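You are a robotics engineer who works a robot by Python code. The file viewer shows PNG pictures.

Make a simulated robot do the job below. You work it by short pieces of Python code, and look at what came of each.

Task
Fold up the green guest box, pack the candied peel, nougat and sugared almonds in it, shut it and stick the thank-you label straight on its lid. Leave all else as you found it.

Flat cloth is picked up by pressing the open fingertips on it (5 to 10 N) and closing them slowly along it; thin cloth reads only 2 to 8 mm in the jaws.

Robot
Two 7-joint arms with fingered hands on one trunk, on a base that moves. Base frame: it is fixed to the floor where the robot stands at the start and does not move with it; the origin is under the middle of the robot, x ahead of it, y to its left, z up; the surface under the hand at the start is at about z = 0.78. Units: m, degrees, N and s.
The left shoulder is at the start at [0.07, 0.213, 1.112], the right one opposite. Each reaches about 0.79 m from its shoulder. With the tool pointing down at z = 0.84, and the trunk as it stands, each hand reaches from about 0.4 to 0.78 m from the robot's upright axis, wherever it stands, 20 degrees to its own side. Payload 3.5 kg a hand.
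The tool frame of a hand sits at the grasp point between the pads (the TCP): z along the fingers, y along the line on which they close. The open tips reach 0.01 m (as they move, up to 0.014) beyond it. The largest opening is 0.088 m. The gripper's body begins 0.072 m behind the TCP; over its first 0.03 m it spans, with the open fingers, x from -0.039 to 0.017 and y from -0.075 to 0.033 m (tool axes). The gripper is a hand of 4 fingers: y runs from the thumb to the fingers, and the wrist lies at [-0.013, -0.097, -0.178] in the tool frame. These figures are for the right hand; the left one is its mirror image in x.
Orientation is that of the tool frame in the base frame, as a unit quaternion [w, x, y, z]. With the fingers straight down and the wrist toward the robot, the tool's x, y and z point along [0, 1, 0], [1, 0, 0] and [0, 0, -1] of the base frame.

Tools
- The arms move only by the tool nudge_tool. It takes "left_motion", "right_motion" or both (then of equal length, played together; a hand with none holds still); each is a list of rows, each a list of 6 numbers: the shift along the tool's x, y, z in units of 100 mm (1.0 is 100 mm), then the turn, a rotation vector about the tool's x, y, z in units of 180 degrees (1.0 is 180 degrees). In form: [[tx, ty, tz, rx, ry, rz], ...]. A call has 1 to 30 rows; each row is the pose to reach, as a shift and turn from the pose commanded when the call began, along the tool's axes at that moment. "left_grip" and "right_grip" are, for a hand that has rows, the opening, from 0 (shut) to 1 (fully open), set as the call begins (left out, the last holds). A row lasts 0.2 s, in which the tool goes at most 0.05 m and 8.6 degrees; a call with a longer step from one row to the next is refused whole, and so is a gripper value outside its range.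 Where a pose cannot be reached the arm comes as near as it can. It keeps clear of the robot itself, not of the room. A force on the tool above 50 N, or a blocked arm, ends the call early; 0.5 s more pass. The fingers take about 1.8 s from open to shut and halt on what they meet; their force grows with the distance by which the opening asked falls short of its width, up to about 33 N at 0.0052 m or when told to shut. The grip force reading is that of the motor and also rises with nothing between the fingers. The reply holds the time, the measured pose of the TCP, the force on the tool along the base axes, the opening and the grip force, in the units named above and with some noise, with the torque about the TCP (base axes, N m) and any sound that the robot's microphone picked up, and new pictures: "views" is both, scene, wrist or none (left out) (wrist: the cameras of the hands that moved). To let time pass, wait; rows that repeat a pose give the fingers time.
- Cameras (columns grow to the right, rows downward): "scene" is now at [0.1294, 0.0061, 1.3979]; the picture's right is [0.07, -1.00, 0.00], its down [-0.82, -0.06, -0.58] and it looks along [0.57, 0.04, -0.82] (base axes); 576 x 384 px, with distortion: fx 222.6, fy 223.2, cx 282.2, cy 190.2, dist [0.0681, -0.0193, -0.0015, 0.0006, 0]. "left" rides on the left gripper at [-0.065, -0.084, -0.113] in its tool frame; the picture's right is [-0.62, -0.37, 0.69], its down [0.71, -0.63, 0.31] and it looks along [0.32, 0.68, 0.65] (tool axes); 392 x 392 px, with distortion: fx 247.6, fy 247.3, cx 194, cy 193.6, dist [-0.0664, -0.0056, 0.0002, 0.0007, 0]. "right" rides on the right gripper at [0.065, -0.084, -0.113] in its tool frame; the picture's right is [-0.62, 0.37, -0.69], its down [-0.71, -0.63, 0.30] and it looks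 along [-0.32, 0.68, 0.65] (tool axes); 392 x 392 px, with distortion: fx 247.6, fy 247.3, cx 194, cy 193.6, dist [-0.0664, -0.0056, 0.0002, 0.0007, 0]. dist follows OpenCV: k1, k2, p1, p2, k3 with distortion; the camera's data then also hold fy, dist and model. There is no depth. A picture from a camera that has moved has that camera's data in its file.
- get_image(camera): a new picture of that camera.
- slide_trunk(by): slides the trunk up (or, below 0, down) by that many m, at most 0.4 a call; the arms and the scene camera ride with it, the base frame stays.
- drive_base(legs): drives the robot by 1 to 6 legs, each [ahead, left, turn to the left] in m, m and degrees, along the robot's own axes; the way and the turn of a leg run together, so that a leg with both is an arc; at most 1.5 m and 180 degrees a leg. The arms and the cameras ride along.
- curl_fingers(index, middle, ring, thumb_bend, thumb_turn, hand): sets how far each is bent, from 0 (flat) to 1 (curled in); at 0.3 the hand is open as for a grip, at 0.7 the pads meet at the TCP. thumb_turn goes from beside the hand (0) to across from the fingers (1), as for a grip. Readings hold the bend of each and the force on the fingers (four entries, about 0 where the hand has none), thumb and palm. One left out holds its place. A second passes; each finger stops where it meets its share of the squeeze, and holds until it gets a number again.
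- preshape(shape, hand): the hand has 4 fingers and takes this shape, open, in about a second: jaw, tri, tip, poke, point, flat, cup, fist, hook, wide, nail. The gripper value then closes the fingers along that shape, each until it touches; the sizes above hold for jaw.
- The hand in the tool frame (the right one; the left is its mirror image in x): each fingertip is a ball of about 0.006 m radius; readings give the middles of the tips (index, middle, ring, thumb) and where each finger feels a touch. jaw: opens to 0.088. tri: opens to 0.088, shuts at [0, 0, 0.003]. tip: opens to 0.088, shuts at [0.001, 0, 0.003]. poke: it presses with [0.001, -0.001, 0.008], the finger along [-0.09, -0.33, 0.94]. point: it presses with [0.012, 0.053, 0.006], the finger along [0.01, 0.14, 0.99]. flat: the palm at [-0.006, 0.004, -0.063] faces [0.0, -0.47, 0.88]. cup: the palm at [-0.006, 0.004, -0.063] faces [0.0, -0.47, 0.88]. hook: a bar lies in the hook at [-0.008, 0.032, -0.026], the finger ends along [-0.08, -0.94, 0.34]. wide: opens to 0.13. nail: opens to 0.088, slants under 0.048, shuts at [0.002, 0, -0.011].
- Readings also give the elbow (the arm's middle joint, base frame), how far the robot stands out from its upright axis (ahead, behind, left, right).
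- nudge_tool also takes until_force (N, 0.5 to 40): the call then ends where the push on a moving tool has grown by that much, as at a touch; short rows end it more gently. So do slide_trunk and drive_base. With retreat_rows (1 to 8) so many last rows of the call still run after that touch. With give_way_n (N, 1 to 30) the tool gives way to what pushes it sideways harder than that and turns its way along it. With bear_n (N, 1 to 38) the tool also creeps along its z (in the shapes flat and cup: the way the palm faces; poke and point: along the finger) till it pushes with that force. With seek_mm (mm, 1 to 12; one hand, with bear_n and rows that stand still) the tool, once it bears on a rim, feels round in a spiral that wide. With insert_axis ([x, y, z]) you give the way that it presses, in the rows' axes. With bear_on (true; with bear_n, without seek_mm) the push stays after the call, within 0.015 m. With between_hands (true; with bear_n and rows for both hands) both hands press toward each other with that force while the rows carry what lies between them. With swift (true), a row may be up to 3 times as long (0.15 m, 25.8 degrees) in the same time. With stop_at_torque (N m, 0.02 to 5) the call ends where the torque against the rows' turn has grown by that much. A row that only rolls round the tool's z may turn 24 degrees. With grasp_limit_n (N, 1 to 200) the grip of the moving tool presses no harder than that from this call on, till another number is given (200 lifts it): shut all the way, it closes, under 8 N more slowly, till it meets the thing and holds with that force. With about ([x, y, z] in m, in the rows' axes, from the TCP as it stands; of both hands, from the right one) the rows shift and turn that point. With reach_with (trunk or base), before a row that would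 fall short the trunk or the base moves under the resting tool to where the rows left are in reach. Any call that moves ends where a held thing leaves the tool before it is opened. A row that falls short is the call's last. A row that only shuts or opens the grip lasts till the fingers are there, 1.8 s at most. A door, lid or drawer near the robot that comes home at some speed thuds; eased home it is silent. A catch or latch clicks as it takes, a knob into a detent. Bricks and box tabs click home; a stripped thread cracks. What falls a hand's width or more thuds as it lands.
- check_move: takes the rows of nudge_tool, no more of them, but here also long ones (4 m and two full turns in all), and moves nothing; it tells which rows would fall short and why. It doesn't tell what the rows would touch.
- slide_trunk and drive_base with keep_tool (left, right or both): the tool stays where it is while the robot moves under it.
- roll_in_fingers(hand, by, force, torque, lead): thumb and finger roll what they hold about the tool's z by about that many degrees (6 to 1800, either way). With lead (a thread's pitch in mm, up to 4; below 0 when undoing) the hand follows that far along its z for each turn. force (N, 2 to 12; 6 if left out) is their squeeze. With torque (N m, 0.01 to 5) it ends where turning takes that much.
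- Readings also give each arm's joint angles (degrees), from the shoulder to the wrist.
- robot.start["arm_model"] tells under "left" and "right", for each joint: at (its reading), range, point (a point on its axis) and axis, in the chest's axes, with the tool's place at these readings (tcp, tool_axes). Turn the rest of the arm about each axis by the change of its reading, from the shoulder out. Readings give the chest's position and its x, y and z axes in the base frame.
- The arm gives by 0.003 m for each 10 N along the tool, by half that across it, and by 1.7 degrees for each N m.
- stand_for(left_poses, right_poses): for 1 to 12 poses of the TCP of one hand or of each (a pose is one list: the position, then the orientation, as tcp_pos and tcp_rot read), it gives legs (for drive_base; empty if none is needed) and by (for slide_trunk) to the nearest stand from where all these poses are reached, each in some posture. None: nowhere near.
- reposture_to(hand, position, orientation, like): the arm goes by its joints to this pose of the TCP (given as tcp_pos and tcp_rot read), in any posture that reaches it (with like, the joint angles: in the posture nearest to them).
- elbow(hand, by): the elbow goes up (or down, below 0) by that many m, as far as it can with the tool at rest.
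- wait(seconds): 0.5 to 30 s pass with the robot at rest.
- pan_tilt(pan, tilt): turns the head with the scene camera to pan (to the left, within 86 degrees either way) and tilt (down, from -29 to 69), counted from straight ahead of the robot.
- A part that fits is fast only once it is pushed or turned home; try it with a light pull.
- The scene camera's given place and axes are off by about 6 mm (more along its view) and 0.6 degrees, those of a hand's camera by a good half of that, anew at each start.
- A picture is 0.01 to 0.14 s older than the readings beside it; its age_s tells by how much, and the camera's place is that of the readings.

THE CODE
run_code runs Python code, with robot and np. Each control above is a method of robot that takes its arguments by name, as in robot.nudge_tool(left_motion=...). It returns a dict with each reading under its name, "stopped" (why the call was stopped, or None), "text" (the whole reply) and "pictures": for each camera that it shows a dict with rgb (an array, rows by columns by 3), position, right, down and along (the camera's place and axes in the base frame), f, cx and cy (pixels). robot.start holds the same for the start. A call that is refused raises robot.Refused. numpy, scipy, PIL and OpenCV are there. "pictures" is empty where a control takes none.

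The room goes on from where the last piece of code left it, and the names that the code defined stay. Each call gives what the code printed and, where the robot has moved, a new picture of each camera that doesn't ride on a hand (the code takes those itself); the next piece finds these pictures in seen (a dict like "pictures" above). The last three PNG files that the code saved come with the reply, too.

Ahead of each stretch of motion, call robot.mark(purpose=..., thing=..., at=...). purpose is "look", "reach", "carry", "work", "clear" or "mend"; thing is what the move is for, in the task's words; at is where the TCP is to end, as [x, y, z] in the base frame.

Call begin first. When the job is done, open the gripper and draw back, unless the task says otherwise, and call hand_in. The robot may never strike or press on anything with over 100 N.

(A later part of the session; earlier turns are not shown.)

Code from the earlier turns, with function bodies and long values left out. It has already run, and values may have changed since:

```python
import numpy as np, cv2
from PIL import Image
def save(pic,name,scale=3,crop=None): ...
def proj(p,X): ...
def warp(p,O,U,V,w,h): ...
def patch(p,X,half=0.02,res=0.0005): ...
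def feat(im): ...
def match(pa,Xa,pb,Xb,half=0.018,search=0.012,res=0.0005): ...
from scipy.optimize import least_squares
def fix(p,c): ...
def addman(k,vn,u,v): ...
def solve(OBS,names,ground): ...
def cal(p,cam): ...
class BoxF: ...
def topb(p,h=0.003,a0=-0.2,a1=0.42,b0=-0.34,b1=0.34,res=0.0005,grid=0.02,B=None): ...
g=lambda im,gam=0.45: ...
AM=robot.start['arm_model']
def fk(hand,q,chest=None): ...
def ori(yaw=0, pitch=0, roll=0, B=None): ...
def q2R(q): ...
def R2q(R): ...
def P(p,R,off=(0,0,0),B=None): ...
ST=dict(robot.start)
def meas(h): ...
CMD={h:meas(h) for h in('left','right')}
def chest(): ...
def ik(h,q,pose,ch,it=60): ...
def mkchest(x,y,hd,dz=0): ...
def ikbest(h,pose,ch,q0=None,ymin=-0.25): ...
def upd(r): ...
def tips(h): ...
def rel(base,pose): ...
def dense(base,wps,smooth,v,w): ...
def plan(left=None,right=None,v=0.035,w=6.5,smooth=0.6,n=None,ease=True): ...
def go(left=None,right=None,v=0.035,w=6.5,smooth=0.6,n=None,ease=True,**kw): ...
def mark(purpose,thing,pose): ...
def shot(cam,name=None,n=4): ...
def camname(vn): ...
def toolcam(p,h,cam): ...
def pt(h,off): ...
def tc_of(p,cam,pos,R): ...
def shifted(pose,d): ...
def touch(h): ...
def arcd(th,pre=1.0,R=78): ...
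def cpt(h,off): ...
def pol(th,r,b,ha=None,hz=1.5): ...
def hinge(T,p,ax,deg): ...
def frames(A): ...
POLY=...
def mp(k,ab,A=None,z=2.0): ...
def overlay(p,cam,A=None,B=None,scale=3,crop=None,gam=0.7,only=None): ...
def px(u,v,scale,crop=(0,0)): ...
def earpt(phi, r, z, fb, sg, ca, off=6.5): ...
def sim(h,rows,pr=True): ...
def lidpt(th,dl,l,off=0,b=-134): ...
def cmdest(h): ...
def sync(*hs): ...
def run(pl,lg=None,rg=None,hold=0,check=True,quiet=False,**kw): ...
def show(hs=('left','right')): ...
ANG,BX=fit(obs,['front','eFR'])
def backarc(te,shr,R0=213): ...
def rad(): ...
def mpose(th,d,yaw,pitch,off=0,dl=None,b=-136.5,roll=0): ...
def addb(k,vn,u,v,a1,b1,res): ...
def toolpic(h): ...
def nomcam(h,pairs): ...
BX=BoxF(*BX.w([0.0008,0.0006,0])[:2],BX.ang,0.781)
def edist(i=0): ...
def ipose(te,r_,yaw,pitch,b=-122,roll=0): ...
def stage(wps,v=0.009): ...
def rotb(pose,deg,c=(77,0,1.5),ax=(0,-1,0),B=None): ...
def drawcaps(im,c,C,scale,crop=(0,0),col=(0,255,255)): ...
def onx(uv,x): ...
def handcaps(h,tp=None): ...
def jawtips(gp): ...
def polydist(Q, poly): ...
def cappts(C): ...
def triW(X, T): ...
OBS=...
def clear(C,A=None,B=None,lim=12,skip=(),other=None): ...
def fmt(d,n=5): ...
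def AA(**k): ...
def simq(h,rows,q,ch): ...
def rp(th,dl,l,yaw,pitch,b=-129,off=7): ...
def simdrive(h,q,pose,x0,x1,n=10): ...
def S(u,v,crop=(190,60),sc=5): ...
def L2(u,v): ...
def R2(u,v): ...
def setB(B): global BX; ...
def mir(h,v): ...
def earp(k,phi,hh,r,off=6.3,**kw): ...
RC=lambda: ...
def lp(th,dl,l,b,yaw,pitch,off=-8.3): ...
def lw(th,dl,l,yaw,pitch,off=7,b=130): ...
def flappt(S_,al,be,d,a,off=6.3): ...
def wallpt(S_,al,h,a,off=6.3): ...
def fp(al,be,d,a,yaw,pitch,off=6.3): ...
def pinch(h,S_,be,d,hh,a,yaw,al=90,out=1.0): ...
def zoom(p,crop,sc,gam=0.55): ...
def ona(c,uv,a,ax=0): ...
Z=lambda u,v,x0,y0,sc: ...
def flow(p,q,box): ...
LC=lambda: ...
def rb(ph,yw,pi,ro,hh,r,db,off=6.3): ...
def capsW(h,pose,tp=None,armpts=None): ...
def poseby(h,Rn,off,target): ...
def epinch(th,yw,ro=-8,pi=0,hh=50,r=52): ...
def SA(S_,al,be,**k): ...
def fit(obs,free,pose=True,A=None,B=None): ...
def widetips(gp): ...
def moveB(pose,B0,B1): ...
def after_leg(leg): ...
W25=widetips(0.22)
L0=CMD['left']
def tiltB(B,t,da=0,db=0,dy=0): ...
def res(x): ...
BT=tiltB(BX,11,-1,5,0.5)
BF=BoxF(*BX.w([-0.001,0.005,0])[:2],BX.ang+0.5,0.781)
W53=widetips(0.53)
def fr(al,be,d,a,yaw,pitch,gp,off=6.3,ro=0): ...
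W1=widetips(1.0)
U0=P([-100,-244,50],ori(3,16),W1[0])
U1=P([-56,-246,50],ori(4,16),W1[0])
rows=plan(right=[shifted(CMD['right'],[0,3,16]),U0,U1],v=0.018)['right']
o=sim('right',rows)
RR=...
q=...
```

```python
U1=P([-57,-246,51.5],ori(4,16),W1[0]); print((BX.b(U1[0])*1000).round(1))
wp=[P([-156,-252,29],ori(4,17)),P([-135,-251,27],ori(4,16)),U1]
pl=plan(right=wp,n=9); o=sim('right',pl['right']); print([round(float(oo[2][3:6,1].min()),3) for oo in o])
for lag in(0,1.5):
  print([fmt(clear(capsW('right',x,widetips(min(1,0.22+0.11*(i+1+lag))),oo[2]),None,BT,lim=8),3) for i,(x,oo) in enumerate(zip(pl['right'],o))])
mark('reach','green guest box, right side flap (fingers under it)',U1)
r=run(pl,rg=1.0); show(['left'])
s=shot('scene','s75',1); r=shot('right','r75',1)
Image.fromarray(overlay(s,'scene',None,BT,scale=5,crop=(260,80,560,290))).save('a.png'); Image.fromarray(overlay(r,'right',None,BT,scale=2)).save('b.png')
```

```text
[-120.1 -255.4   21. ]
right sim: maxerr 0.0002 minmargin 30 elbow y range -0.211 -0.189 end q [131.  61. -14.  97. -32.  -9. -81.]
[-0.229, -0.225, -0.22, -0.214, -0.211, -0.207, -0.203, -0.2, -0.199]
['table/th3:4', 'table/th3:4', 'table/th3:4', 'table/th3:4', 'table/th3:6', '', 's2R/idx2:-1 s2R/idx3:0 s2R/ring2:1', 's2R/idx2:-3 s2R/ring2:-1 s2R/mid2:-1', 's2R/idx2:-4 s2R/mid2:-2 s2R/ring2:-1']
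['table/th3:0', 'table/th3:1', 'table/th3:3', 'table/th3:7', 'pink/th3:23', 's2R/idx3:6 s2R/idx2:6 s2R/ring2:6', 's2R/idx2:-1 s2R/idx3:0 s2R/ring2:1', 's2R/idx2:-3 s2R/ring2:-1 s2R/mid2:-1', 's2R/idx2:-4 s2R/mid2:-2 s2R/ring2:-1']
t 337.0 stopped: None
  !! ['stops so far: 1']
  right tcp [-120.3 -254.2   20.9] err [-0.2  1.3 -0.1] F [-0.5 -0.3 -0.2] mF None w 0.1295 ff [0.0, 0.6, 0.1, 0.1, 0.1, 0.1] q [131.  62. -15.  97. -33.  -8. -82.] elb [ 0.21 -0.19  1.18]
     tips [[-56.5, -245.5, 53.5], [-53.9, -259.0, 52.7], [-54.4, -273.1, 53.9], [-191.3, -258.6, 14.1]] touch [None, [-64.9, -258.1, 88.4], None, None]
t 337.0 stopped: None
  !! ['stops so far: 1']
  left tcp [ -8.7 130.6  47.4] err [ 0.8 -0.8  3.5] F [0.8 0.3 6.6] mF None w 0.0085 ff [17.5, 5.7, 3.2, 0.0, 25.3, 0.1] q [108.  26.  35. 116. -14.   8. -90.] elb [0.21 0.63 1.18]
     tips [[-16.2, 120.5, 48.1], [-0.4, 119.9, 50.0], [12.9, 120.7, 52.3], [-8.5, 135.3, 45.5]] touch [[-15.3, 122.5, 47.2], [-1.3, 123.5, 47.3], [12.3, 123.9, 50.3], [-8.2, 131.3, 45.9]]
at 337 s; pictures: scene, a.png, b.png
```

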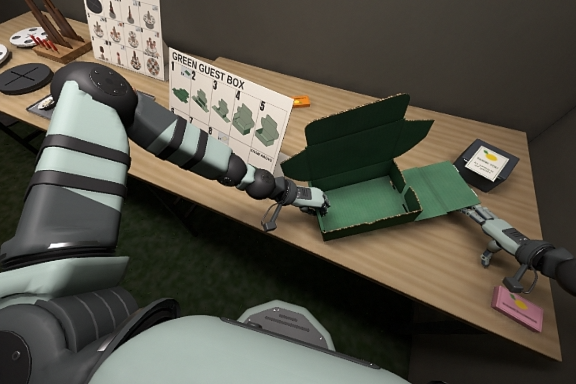

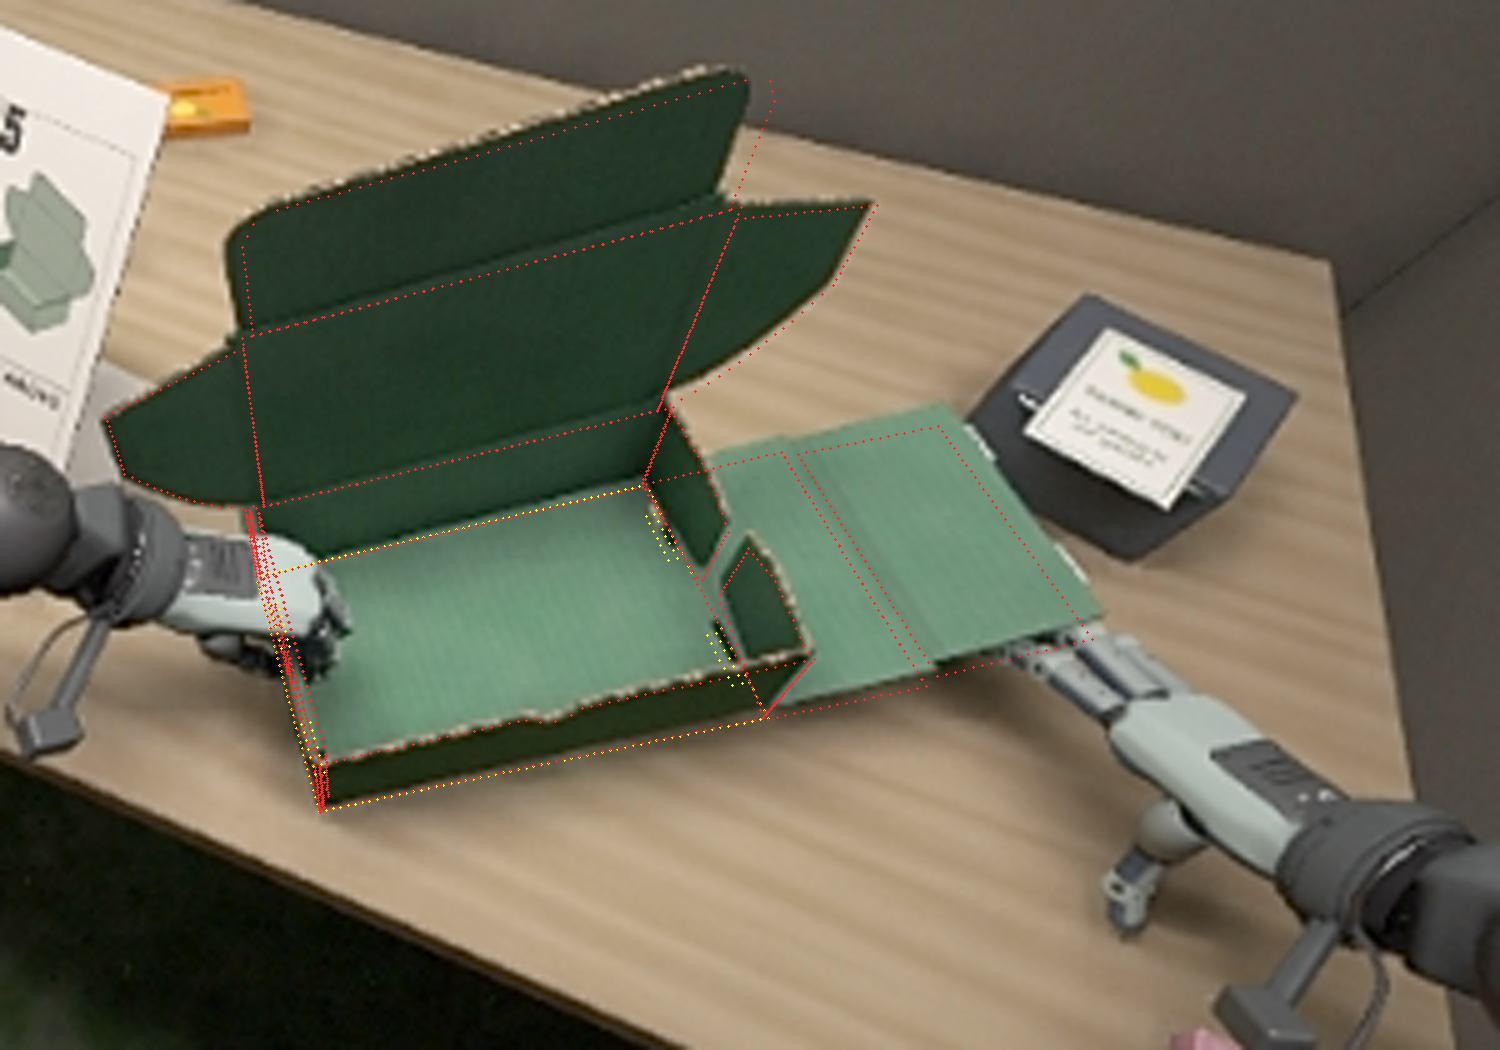

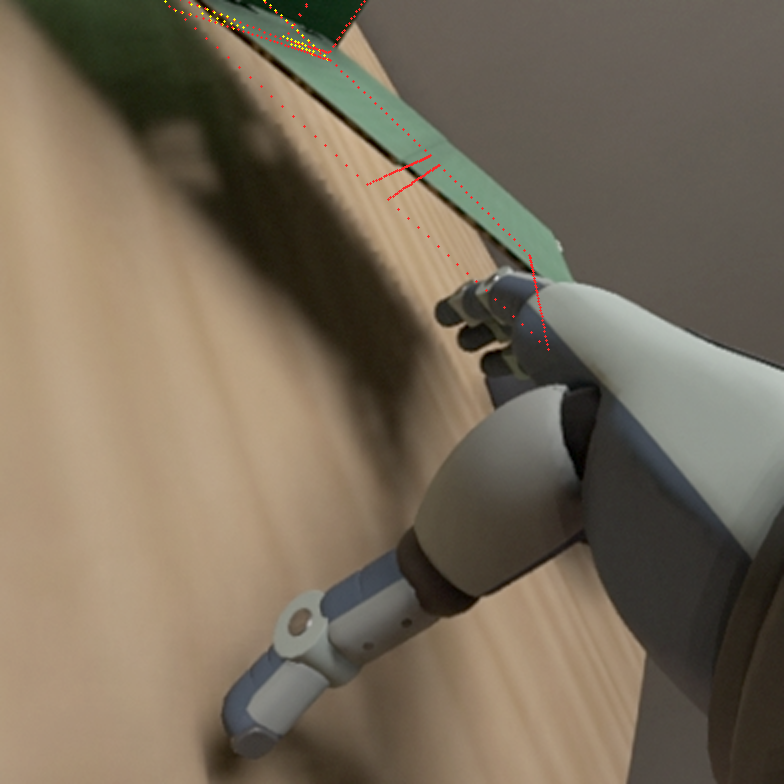

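```python
_hc=handcaps
def handcaps(h,tp=None):
    C=_hc(h,tp); sx=1 if h=='right' else -1
    t_=np.array(ST[h+'_fingertips'])*1000 if tp is None else np.array(tp,float)*np.array([sx,1,1])
    for i,(x,nm) in enumerate(((9,'idx'),(-9,'mid'),(-27,'ring'))):
        f=np.clip((t_[i][1]-50)/19,0,1)
        if f>0:
            m=C[3*i][0]; t=t_[i]; p1=C[3*i][1]*(1-f)+f*np.array([(sx*x+t[0])/2,t[1]-5.5,t[2]-31.5]); p2=C[3*i+1][1]*(1-f)+f*(t+np.array([0,0,-13]))
            C[3*i:3*i+3]=[(m,p1,8.5,nm+'1'),(p1,p2,7.5,nm+'2'),(p2,t,6.2,nm+'3')]
    return C
KN=np.array([7,64,-43.]); sync('right'); print(pt('right',KN))
def fk_(al,be,d,a,yaw,pitch,off=8.5): return P(flappt('R',al,be,d,a,off),ori(yaw,pitch),KN)
RK=[(34,9,58,-54,6,16),(44,14,60,-52,16,18),(56,16,61,-46,29,20),(68,16,64,-38,44,22)]
RT=[(80,17,52,-24,60,24,1,6.3),(90,19,60,-12,74,26,1,6.3),(91,42,62,-6,82,27,0.7,6.3),(91,66,61,-6,85,28,0.53,6.3),(91,90,59,-6,86,27,0.53,6.3)]
q=ST['right_joint angles']
for p,x,gp in [(p,fk_(*p),1) for p in RK]+[(p,fr(*p),p[6]) for p in RT]:
    q,e=ik('right',q,x,chest()); pts=fk('right',q,chest())[2]
    print(p[:2],(BX.b(x[0]+x[1]@KN/1000)*1000).round(),q.round(),round(e,4),pts[3:6,1].round(3),fmt(clear(capsW('right',x,widetips(gp),pts),SA('R',p[0],p[1]),lim=14,other=LC()),5))
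```

```text
[ -71.6 -244.    80.2]
(34, 9) [ -54. -240.   82.] [126.  60.  -9.  94. -31. -10. -80.] 0.0 [-0.182 -0.191 -0.164] s2R/idx1:-0 s2R/idx2:1 table/th3:9 s2R/mid1:11 s2R/mid2:12
(44, 14) [ -52. -221.  107.] [128.  59. -10.  91. -34. -20. -83.] 0.0 [-0.179 -0.198 -0.171] s2R/idx1:-0 s2R/idx2:1 s2R/idx3:10 s2R/mid1:13 s2R/palm:14
(56, 16) [ -46. -195.  128.] [124.  57.  -4.  85. -38. -33. -83.] 0.0001 [-0.171 -0.198 -0.169] s2R/idx1:-0 s2R/idx2:1 s2R/idx3:3 s2R/mid1:13 s2R/mid2:14
(68, 16) [ -38. -168.  144.] [114.  55.   7.  74. -44. -49. -82.] 0.0 [-0.157 -0.189 -0.157] s2R/idx3:-5 s2R/idx2:-4 s2R/idx1:0 s2R/mid3:5 s2R/mid2:5
(80, 17) [ -35. -150.  165.] [100.  53.  28.  58. -47. -71. -79.] 0.0 [-0.141 -0.172 -0.141] s2R/idx3:0 s2R/idx2:5 s2R/mid3:6 s2R/mid2:11
(90, 19) [ -19. -124.  172.] [ 87.  45.  51.  43. -38. -91. -84.] 0.0 [-0.102 -0.124 -0.1  ] s2R/idx3:0 s2R/mid3:3 s2R/idx2:8 s2R/ring3:8 s2R/mid2:11
(91, 42) [ -9. -88. 182.] [ 87.  40.  53.  42. -37. -94. -85.] 0.0 [-0.078 -0.08  -0.052] s2R/idx3:0 s2R/mid3:1 s2R/ring3:5 s2R/idx2:12 s2R/mid2:13
(91, 66) [ -8. -62. 168.] [ 86.  38.  52.  45. -38. -93. -86.] 0.0 [-0.069 -0.058 -0.025] s2R/mid3:0 s2R/idx3:0 s2R/ring3:3 sideR/th3:6 s1R/th3:7
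(91, 90) [ -8. -54. 143.] [ 83.  36.  51.  42. -39. -92. -88.] 0.0 [-0.059 -0.05  -0.015] eFR/th3:-5 eFR/th2:-2 sideR/th3:-0 s2R/mid3:-0 s2R/idx3:0
at 337 s; pictures: none, as the robot has not moved
```

```python
import inspect
p=shot('scene','c2s0',1)
print(type(p), p.keys() if hasattr(p,'keys') else None)
save(zoom(p,(260,80,560,290),5),'a.png') if False else None
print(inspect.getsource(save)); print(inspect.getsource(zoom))
print(POLY)
```

```text
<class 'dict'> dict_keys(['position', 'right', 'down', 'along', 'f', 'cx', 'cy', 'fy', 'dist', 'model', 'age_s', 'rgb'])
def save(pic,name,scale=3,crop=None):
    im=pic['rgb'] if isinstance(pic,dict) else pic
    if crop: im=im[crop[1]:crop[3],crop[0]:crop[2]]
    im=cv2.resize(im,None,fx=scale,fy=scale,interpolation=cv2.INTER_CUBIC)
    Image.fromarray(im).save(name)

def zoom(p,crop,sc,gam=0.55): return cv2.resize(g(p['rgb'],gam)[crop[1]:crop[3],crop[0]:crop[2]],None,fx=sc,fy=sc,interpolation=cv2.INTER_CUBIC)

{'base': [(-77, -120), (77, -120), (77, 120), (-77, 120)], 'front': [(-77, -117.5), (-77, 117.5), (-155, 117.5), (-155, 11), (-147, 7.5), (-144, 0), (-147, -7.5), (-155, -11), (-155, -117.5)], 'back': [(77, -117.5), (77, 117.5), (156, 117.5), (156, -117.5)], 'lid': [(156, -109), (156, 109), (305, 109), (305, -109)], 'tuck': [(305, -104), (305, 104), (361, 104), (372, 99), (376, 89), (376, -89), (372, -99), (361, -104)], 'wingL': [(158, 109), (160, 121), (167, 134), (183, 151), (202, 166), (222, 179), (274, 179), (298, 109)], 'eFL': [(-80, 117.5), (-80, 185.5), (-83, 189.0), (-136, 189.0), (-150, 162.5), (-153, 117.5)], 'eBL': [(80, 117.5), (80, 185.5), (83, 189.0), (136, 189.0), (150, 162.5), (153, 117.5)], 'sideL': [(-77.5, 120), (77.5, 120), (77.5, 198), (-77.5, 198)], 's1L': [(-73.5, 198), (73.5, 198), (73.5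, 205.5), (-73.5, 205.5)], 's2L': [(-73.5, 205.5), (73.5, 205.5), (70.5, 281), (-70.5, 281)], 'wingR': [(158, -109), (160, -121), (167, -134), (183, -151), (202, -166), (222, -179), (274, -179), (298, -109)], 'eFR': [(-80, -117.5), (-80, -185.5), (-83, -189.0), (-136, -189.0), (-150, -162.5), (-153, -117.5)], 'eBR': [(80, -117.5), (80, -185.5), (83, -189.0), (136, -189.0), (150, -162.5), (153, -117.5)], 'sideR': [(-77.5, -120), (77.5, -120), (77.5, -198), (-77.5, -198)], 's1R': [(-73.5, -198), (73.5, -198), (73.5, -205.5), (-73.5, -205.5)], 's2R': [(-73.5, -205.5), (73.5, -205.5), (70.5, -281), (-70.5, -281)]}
at 337 s; pictures: none, as the robot has not moved
```

```python
pl_=shot('left','c2l0',1); pr_=shot('right','c2r0',1)
show()
save(zoom(p,(200,40,576,330),4),'a.png',1)
save(np.hstack([g(pl_['rgb'],0.6),g(pr_['rgb'],0.6)]),'b.png',2)
print(RK,RT)
print(BX.o,BX.ang,BT.o, L0 if isinstance(L0,tuple) else type(L0))
```

```text
t 337.0 stopped: None
  !! ['stops so far: 1']
  left tcp [ -8.7 130.6  47.4] err [ 0.8 -0.8  3.5] F [0.8 0.3 6.6] mF None w 0.0085 ff [17.5, 5.7, 3.2, 0.0, 25.3, 0.1] q [108.  26.  35. 116. -14.   8. -90.] elb [0.21 0.63 1.18]
     tips [[-16.2, 120.5, 48.1], [-0.4, 119.9, 50.0], [12.9, 120.7, 52.3], [-8.5, 135.3, 45.5]] touch [[-15.3, 122.5, 47.2], [-1.3, 123.5, 47.3], [12.3, 123.9, 50.3], [-8.2, 131.3, 45.9]]
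  right tcp [-120.3 -254.2   20.9] err [0. 0. 0.] F [-0.5 -0.3 -0.2] mF None w 0.1295 ff [0.0, 0.6, 0.1, 0.1, 0.1, 0.1] q [131.  62. -15.  97. -33.  -8. -82.] elb [ 0.21 -0.19  1.18]
     tips [[-56.5, -245.5, 53.5], [-53.9, -259.0, 52.7], [-54.4, -273.1, 53.9], [-191.3, -258.6, 14.1]] touch [None, [-64.9, -258.1, 88.4], None, None]
[(34, 9, 58, -54, 6, 16), (44, 14, 60, -52, 16, 18), (56, 16, 61, -46, 29, 20), (68, 16, 64, -38, 44, 22)] [(80, 17, 52, -24, 60, 24, 1, 6.3), (90, 19, 60, -12, 74, 26, 1, 6.3), (91, 42, 62, -6, 82, 27, 0.7, 6.3), (91, 66, 61, -6, 85, 28, 0.53, 6.3), (91, 90, 59, -6, 86, 27, 0.53, 6.3)]
[0.43418935 0.20317715 0.781     ] 33.30194231810994 [0.43296875 0.2050352  0.80408789] (array([0.3616, 0.2961, 0.8317]), array([[ 0.89327535,  0.44929844,  0.01378621],
       [ 0.44950639, -0.89296943, -0.02344355],
       [ 0.00177751,  0.02713854, -0.9996301 ]]))
at 337 s; pictures: a.png, b.png
```

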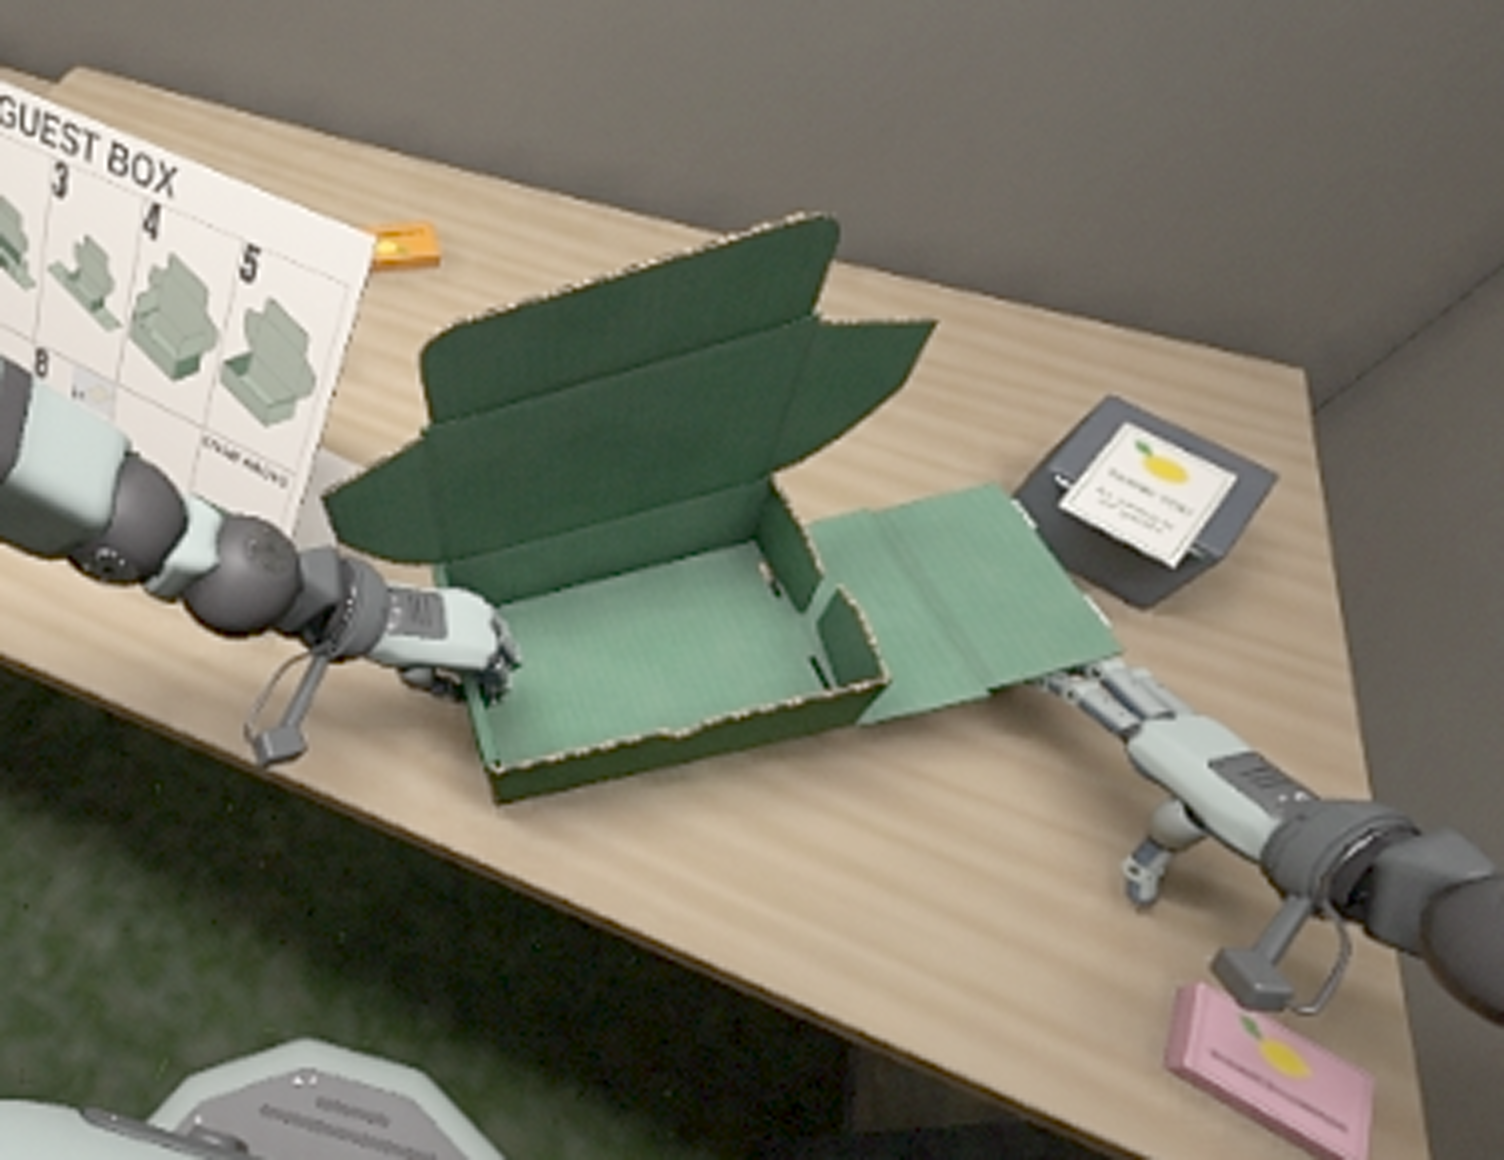

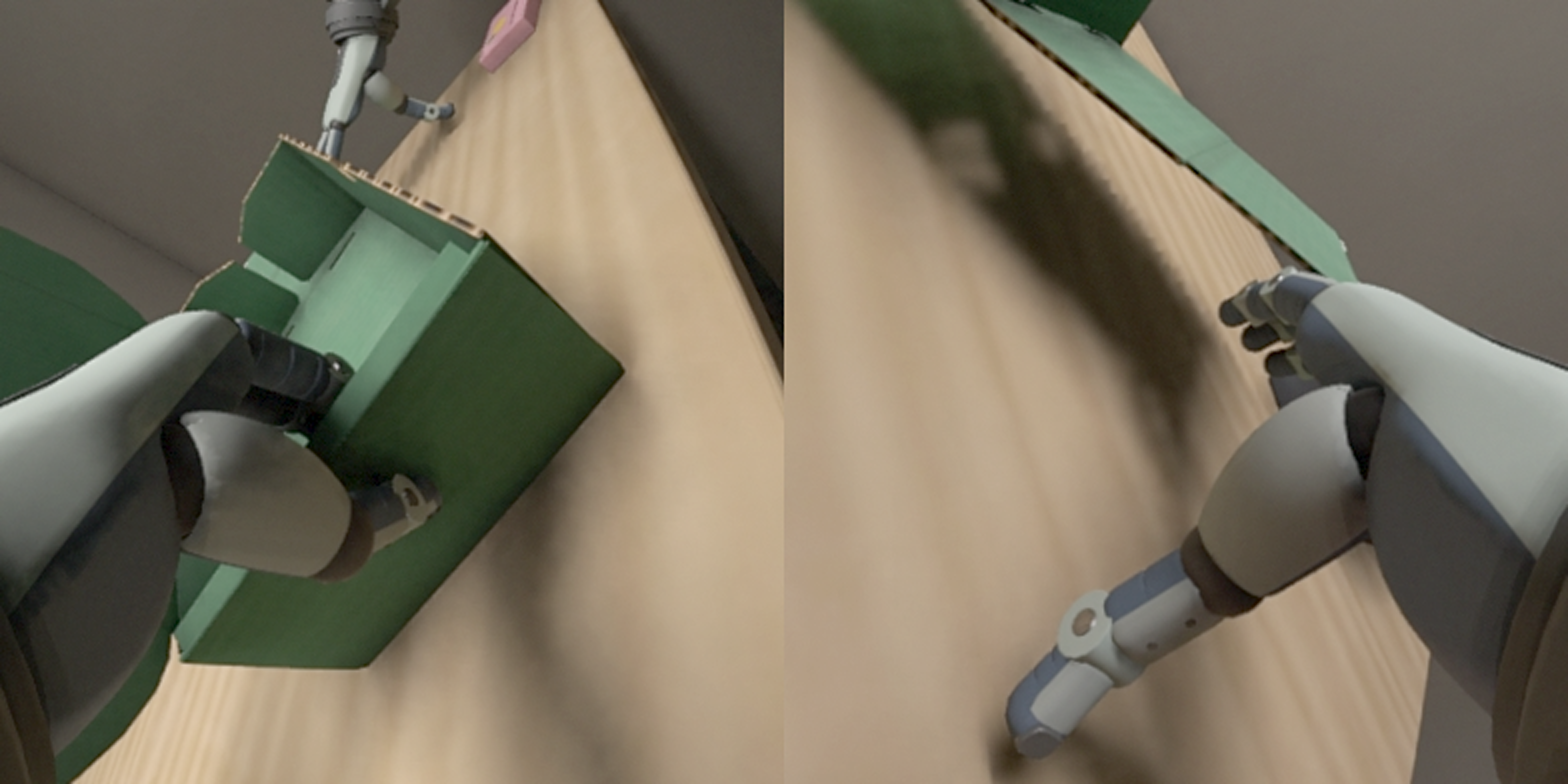

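```python
print((BX.b(CMD['left'][0])*1000).round(1),(BX.b(L0[0])*1000).round(1))
tgtR=fk_(*RK[0])
N=5
pr=plan(right=[tgtR],n=3,ease=False)['right']; pr=pr+[pr[-1]]*(N-3)
dd=[15,12,8,3.5,0]; zz=[-4.75,-4.5,-4.25,-4,-4]
pll=[shifted(rotb(L0,d,c=(0,122,0),ax=(-1,0,0)),[0,0,z]) for d,z in zip(dd,zz)]
print([ (BX.b(x[0])*1000).round(1).tolist() for x in pll])
mark('work','guest box right side wall',tgtR)
r=run({'left':pll,'right':pr},hold=1)
p=shot('scene','c2s1',1); pr_=shot('right','c2r1',1)
save(overlay(p,'scene',SA('R',34,9),BX,5,(260,80,560,290)),'a.png',1)
save(overlay(pr_,'right',SA('R',34,9),BX,3),'b.png',1)
```

```text
[ -9.5 131.5  43.9] [ -9.6 117.5  50.7]
[[-9.6, 130.8, 45.4], [-9.6, 128.2, 46.0], [-9.6, 124.6, 46.6], [-9.6, 120.6, 46.9], [-9.6, 117.5, 46.7]]
t 338.6 stopped: None
  !! ['stops so far: 1']
  left tcp [ -7.5 117.8  48.3] err [2.2 0.2 1.6] F [0.2 0.8 3.5] mF None w 0.0081 ff [18.1, 5.3, 1.0, 0.0, 24.5, 0.1] q [116.  14.  38. 111.   3.   3. -71.] elb [0.23 0.57 1.22]
     tips [[-13.7, 108.2, 46.8], [-0.6, 108.6, 46.5], [14.0, 109.2, 50.3], [-7.4, 123.8, 46.6]] touch [[-13.0, 111.2, 46.4], [-0.1, 111.3, 46.6], [13.5, 114.6, 49.7], [-8.0, 119.8, 47.3]]
  right tcp [-103.4 -251.8   24.6] err [-0.7  0.2  1.5] F [-0.7 -0.6 -0.8] mF None w 0.1293 ff [0.0, 0.7, 0.0, 0.0, 0.0, 0.0] q [128.  59. -11.  95. -32. -10. -81.] elb [ 0.22 -0.18  1.19]
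     tips [[-39.6, -240.3, 56.3], [-38.0, -253.6, 54.2], [-36.4, -267.8, 56.9], [-174.3, -259.1, 18.7]] touch [None, [-35.8, -251.7, 74.7], None, None]
at 339 s; pictures: scene, a.png, b.png
```

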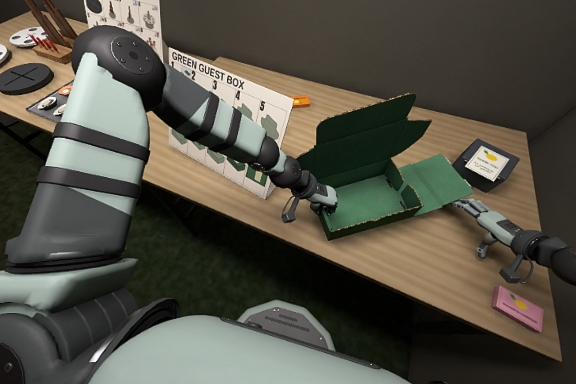

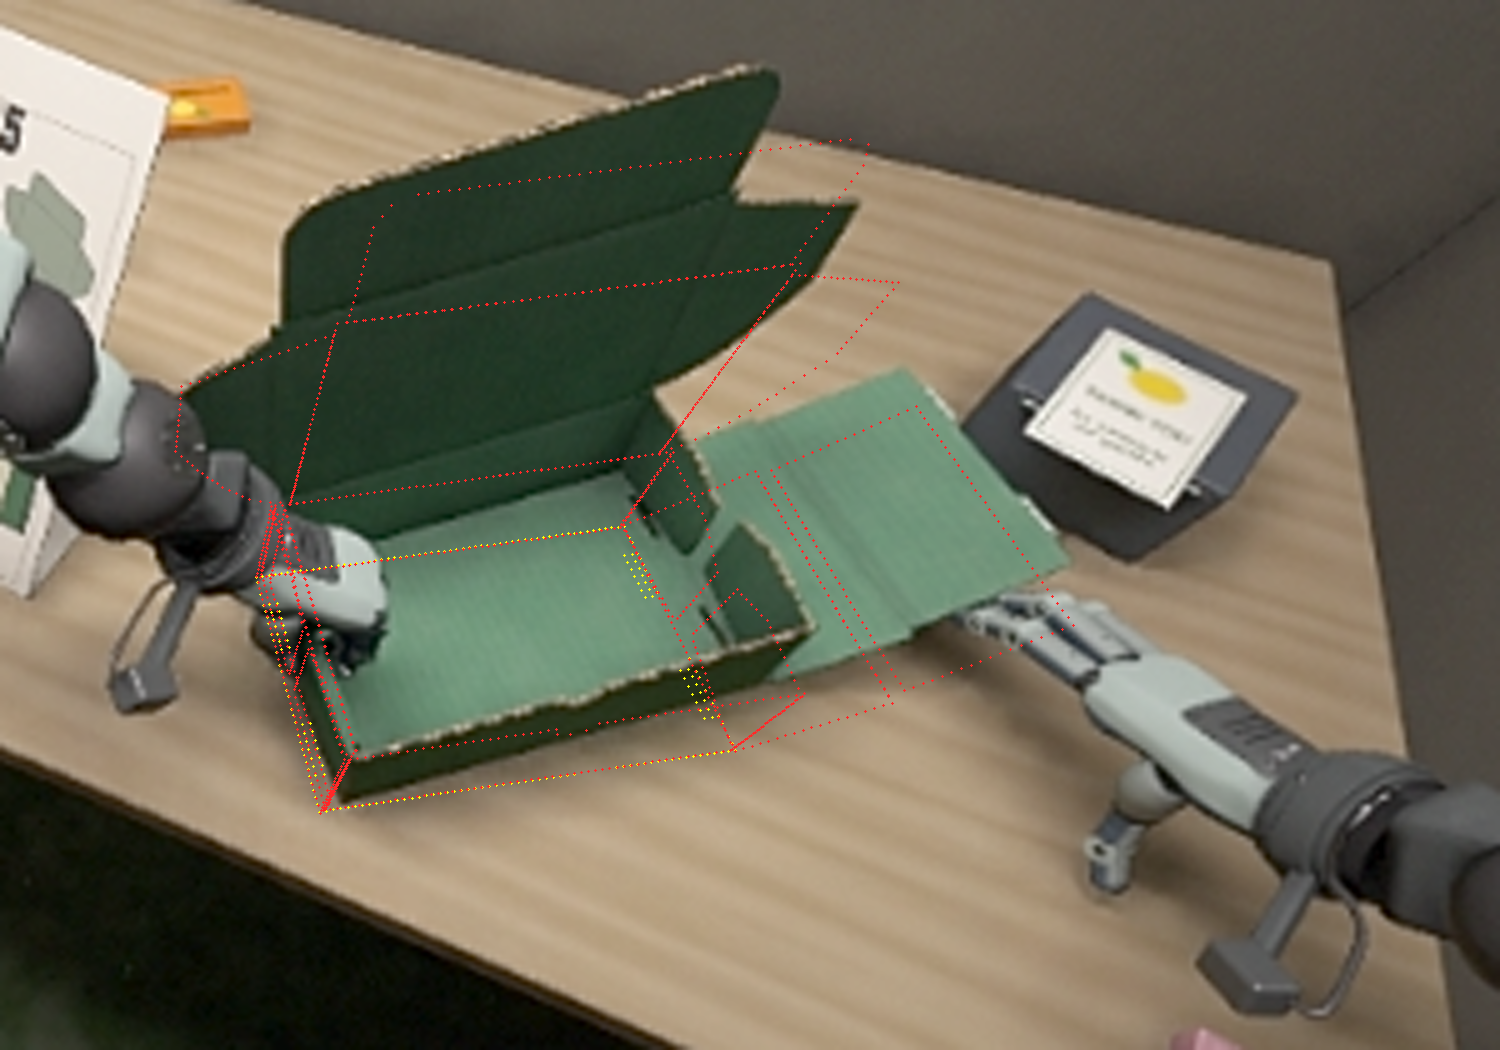

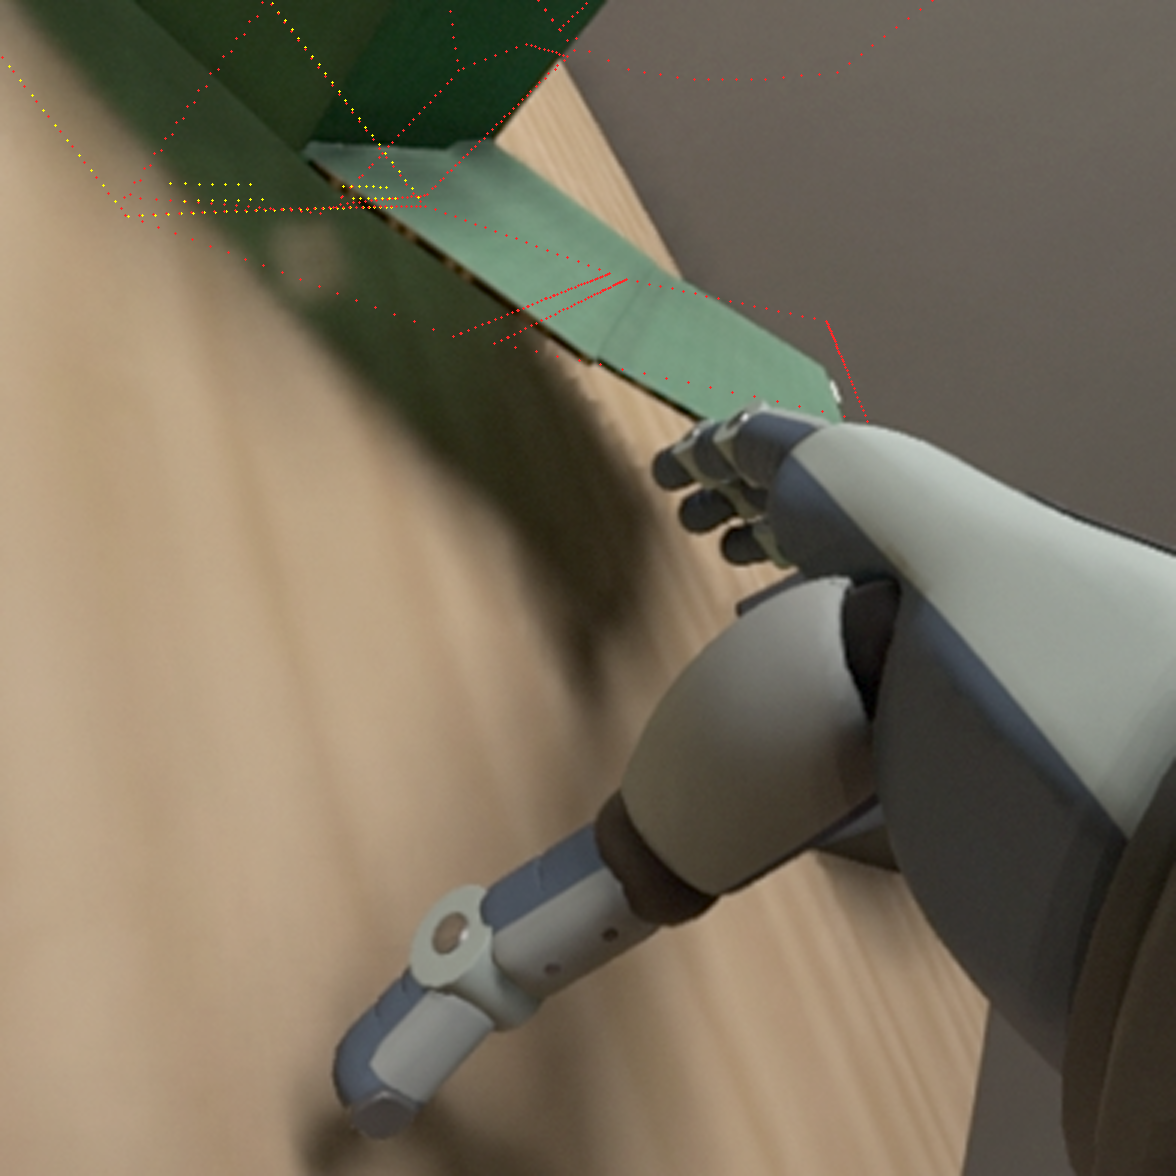

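```python
def fitT(obs,free,A=None,B=None,t0=5):
    A=dict(A or ANG); B=B or BX; cs={id(o[0]):cal(o[0],o[1]) for o in obs}
    def unpack(x):
        A2=dict(A); A2.update({k:x[i] for i,k in enumerate(free)})
        return A2,tiltB(B,x[-4],x[-3],x[-2],x[-1])
    def res(x):
        A2,B2=unpack(x)
        return np.concatenate([proj(cs[id(p)],B2.w(mp(k,ab[:2],A2,z=ab[2] if len(ab)>2 else 2.0)/1000))[0]-np.array(uv) for p,cam,k,ab,uv in obs]+[(x-x0)*0.003])
    x0=np.array([A[k] for k in free]+[t0,0,0,0],float)
    s=least_squares(res,x0); A2,B2=unpack(s.x)
    print('fit',{k:round(float(A2[k]),1) for k in free},'tilt,da,db,dyaw',s.x[-4:].round(1),'res',np.abs(s.fun[:2*len(obs)]).reshape(-1,2).max(1).round(1))
    return A2,B2,s.x[-4:]
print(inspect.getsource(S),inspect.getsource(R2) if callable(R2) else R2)
CR=(260,80,560,290)
s_=lambda u,v:S(u,v,CR)
r3=lambda u,v:((u+.5)/3-.5,(v+.5)/3-.5)
obs=[(p,'scene','front',(-155,117.5),s_(352,757)),(p,'scene','base',(-77,120,0),s_(343,802)),(p,'scene','front',(-155,-117.5),s_(812,627)),(p,'scene','base',(-77,-120,0),s_(772,681)),
(p,'scene','back',(156,-117.5),s_(652,390)),(p,'scene','s2R',(70.5,-281),s_(903,367)),(p,'scene','s2R',(-70.5,-281),s_(1070,565)),(p,'scene','sideR',(-77.5,-198),s_(912,636)),(p,'scene','wingR',(274,-179),s_(858,203)),
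(pr_,'right','sideR',(-77.5,-198),r3(594,362)),(pr_,'right','base',(-77,-120),r3(304,150)),(pr_,'right','s2R',(70.5,-281),r3(826,372))]
A1,B1,x=fitT(obs,['sideR','s1R'])
save(overlay(p,'scene',A1,B1,5,CR),'a.png',1)
for k,ab in (('s2R',(-70.5,-281)),('s2R',(-72,-255)),('sideR',(-77.5,-198)),('base',(-77,-120)),('base',(77,-120)),('base',(-77,120)),('base',(77,120))):
    print(k,ab,(BX.b(B1.w(mp(k,ab,A1)/1000))*1000).round(1))
print(fmt(clear(RC(),A1,B1),8))
```

```text
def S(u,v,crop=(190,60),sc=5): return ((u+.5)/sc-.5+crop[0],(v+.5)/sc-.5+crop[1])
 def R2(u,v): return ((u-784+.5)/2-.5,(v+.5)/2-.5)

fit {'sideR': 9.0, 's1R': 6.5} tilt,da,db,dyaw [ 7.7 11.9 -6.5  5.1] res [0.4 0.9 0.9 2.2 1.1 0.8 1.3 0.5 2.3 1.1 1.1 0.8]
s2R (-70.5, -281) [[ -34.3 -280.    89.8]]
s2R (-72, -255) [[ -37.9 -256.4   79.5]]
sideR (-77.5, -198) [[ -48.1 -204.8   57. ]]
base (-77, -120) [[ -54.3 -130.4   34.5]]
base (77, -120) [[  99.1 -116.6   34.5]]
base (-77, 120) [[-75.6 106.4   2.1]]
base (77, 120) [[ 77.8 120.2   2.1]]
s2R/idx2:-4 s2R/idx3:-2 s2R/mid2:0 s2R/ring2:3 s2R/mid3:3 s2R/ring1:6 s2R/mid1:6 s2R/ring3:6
at 339 s; pictures: a.png
```

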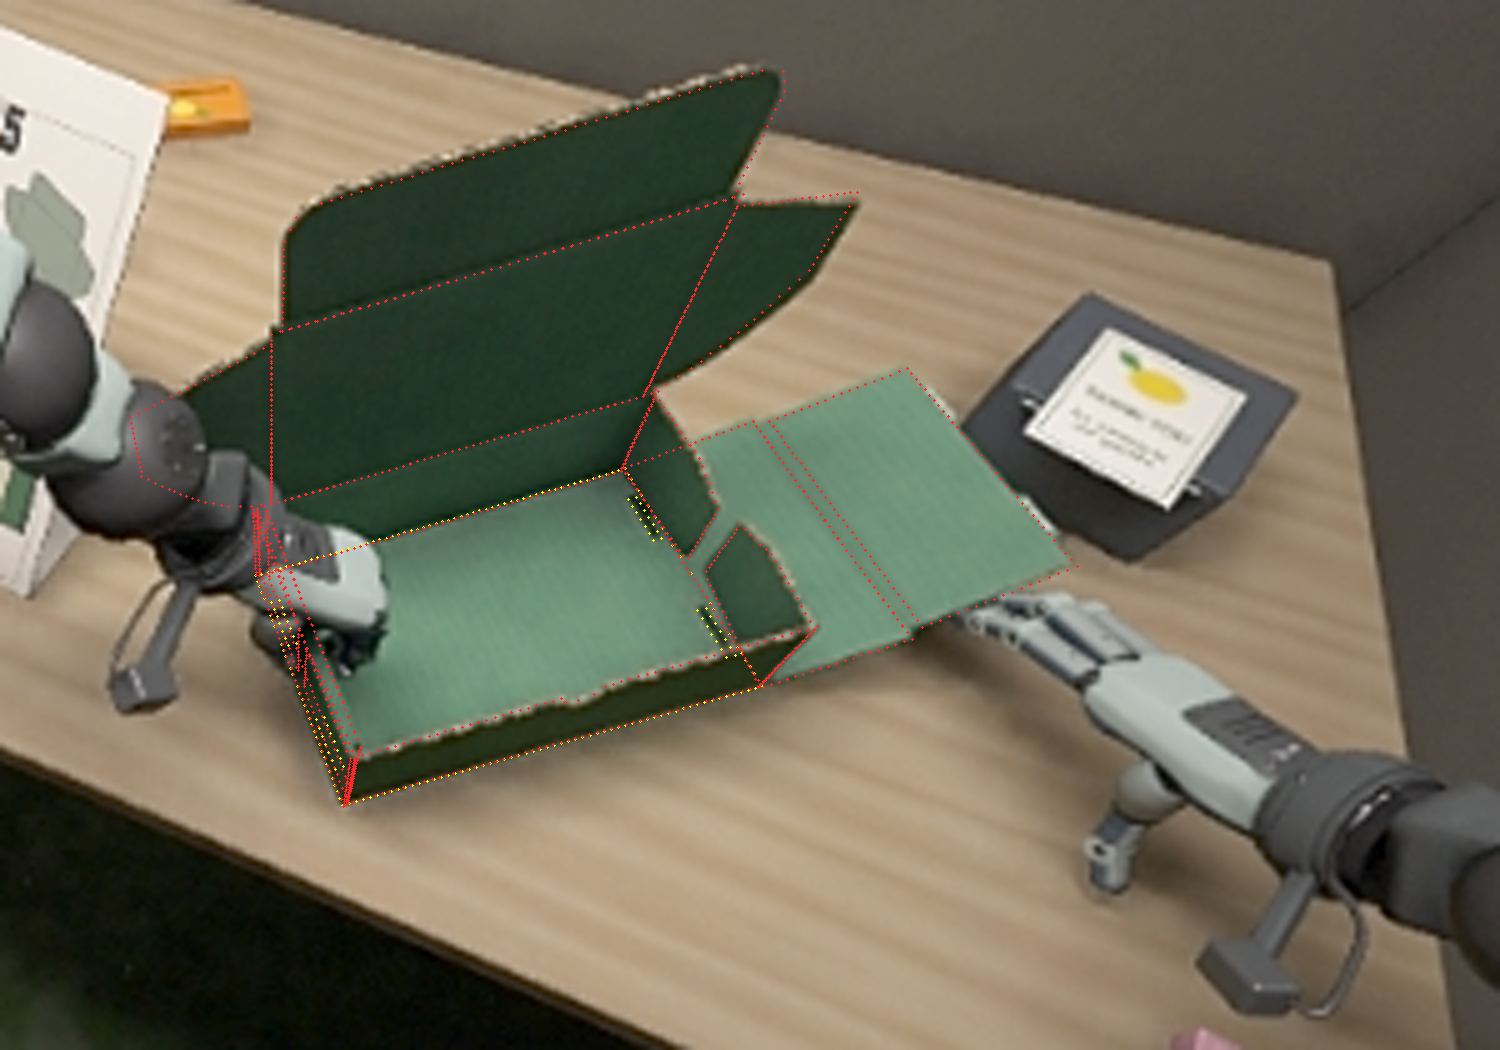

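```python
B7,A7=B1,A1
Bl=BoxF(*BX.w([x[1]/1000,x[2]/1000,0])[:2],BX.ang+x[3],0.781)   # level pose belonging to it
print(Bl.o,Bl.ang, AM['left']['range'])
def boxobs(B,A):
    out={}
    for k,poly in POLY.items():
        X=mp(k,poly+[poly[0]],A); X=np.vstack([np.linspace(X[i],X[i+1],12) for i in range(len(X)-1)]); W=B.w(X/1000)
        for o,pl in OBS.items():
            if o=='table': continue
            d=triW(W,pl).min()
            if d<45: out[(k,o)]=round(float(d),1)
    return dict(sorted(out.items(),key=lambda x:x[1]))
for t in (7.7,14,19,23): print(t,fmt(boxobs(tiltB(Bl,t),AA()),5))
def Lt(hd,b,z): 
    po=rotb(L0,hd,c=(0,122,0),ax=(-1,0,0)); return (BX.w(np.array([-9,b,z])/1000),po[1])
for hd in (16,22,26):
    rows=plan(left=[Lt(hd,131,42)])['left']; o=sim('left',rows)
    print(fmt(clear(capsW('left',rows[-1],None,o[-1][2]),AA(),tiltB(Bl,19),skip=('sideL','s1L','s2L','eFL','eBL')),6))
for t in (16,19,22):
  for pitch,kz in ((20,84),(24,92)):
    po=P([-22,-232,kz],ori(10,pitch),KN); o=sim('right',plan(right=[po])['right'],False)
    print(t,pitch,fmt(clear(capsW('right',po,None,o[-1][2]),AA(),tiltB(Bl,t),lim=25),5),round(o[-1][2][3:6,1].min(),3))
```

```text
[0.44767358 0.20430906 0.781     ] 38.442794548034016 [[-66.0, 170.0], [-23.0, 147.0], [-147.0, 147.0], [2.0, 144.0], [-84.0, 84.0], [-115.0, 115.0], [-172.0, 172.0]]
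7.7 
14 
19 
23 
left sim: maxerr 0.0000 minmargin 29 elbow y range 0.575 0.625 end q [107.  26.  35. 115. -14.   8. -91.]
wingL/wrist:11
left sim: maxerr 0.0001 minmargin 29 elbow y range 0.575 0.64 end q [103.  29.  34. 115. -21.   8. -97.]

left sim: maxerr 0.0000 minmargin 30 elbow y range 0.574 0.648 end q [ 100.   31.   34.  114.  -26.    7. -102.]

16 20 s2R/idx1:3 table/th3:4 s2R/idx2:4 s2R/mid1:10 s2R/mid2:11 -0.183
16 24 s2R/idx1:-4 s2R/idx2:-3 s2R/mid1:2 s2R/mid2:3 s2R/ring1:4 -0.187
19 20 table/th3:4 table/th2:16 s2R/idx1:22 s2R/idx2:23 s2R/palm:24 -0.183
19 24 table/th3:4 s2R/idx1:14 s2R/idx2:15 table/th2:16 s2R/palm:21 -0.187
22 20 table/th3:4 table/th2:16 -0.183
22 24 table/th3:4 table/th2:16 -0.187
at 339 s; pictures: none, as the robot has not moved
```

```python
tg=Lt(24,131,42)
mark('mend','guest box right side wall',tg)
pll=[Lt(*z) for z in ((4,119,44),(10,122.5,43),(16,126,42.5),(21,129,42),(24,131,42))]
r=run({'left':pll})
p=shot('scene','c2s2',1); pr_=shot('right','c2r2',1)
save(overlay(p,'scene',AA(),tiltB(Bl,19),5,CR),'a.png',1)
save(overlay(pr_,'right',AA(),tiltB(Bl,19),3),'b.png',1)
```

```text
t 340.0 stopped: None
  !! ['stops so far: 1']
  left tcp [ -8.3 129.7  45.2] err [ 0.7 -1.3  3.2] F [-1.5  0.5  6.3] mF None w 0.0088 ff [19.2, 5.8, 2.2, 0.0, 25.8, 0.0] q [ 102.   30.   34.  116.  -23.    8. -100.] elb [0.2  0.65 1.15]
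     tips [[-16.4, 119.2, 48.6], [-1.1, 119.4, 47.7], [13.8, 121.6, 50.2], [-8.3, 133.6, 42.0]] touch [[-15.1, 122.4, 46.8], [-0.9, 122.3, 46.4], [12.9, 125.9, 49.2], [-7.4, 131.1, 43.7]]
at 340 s; pictures: scene, a.png, b.png
```

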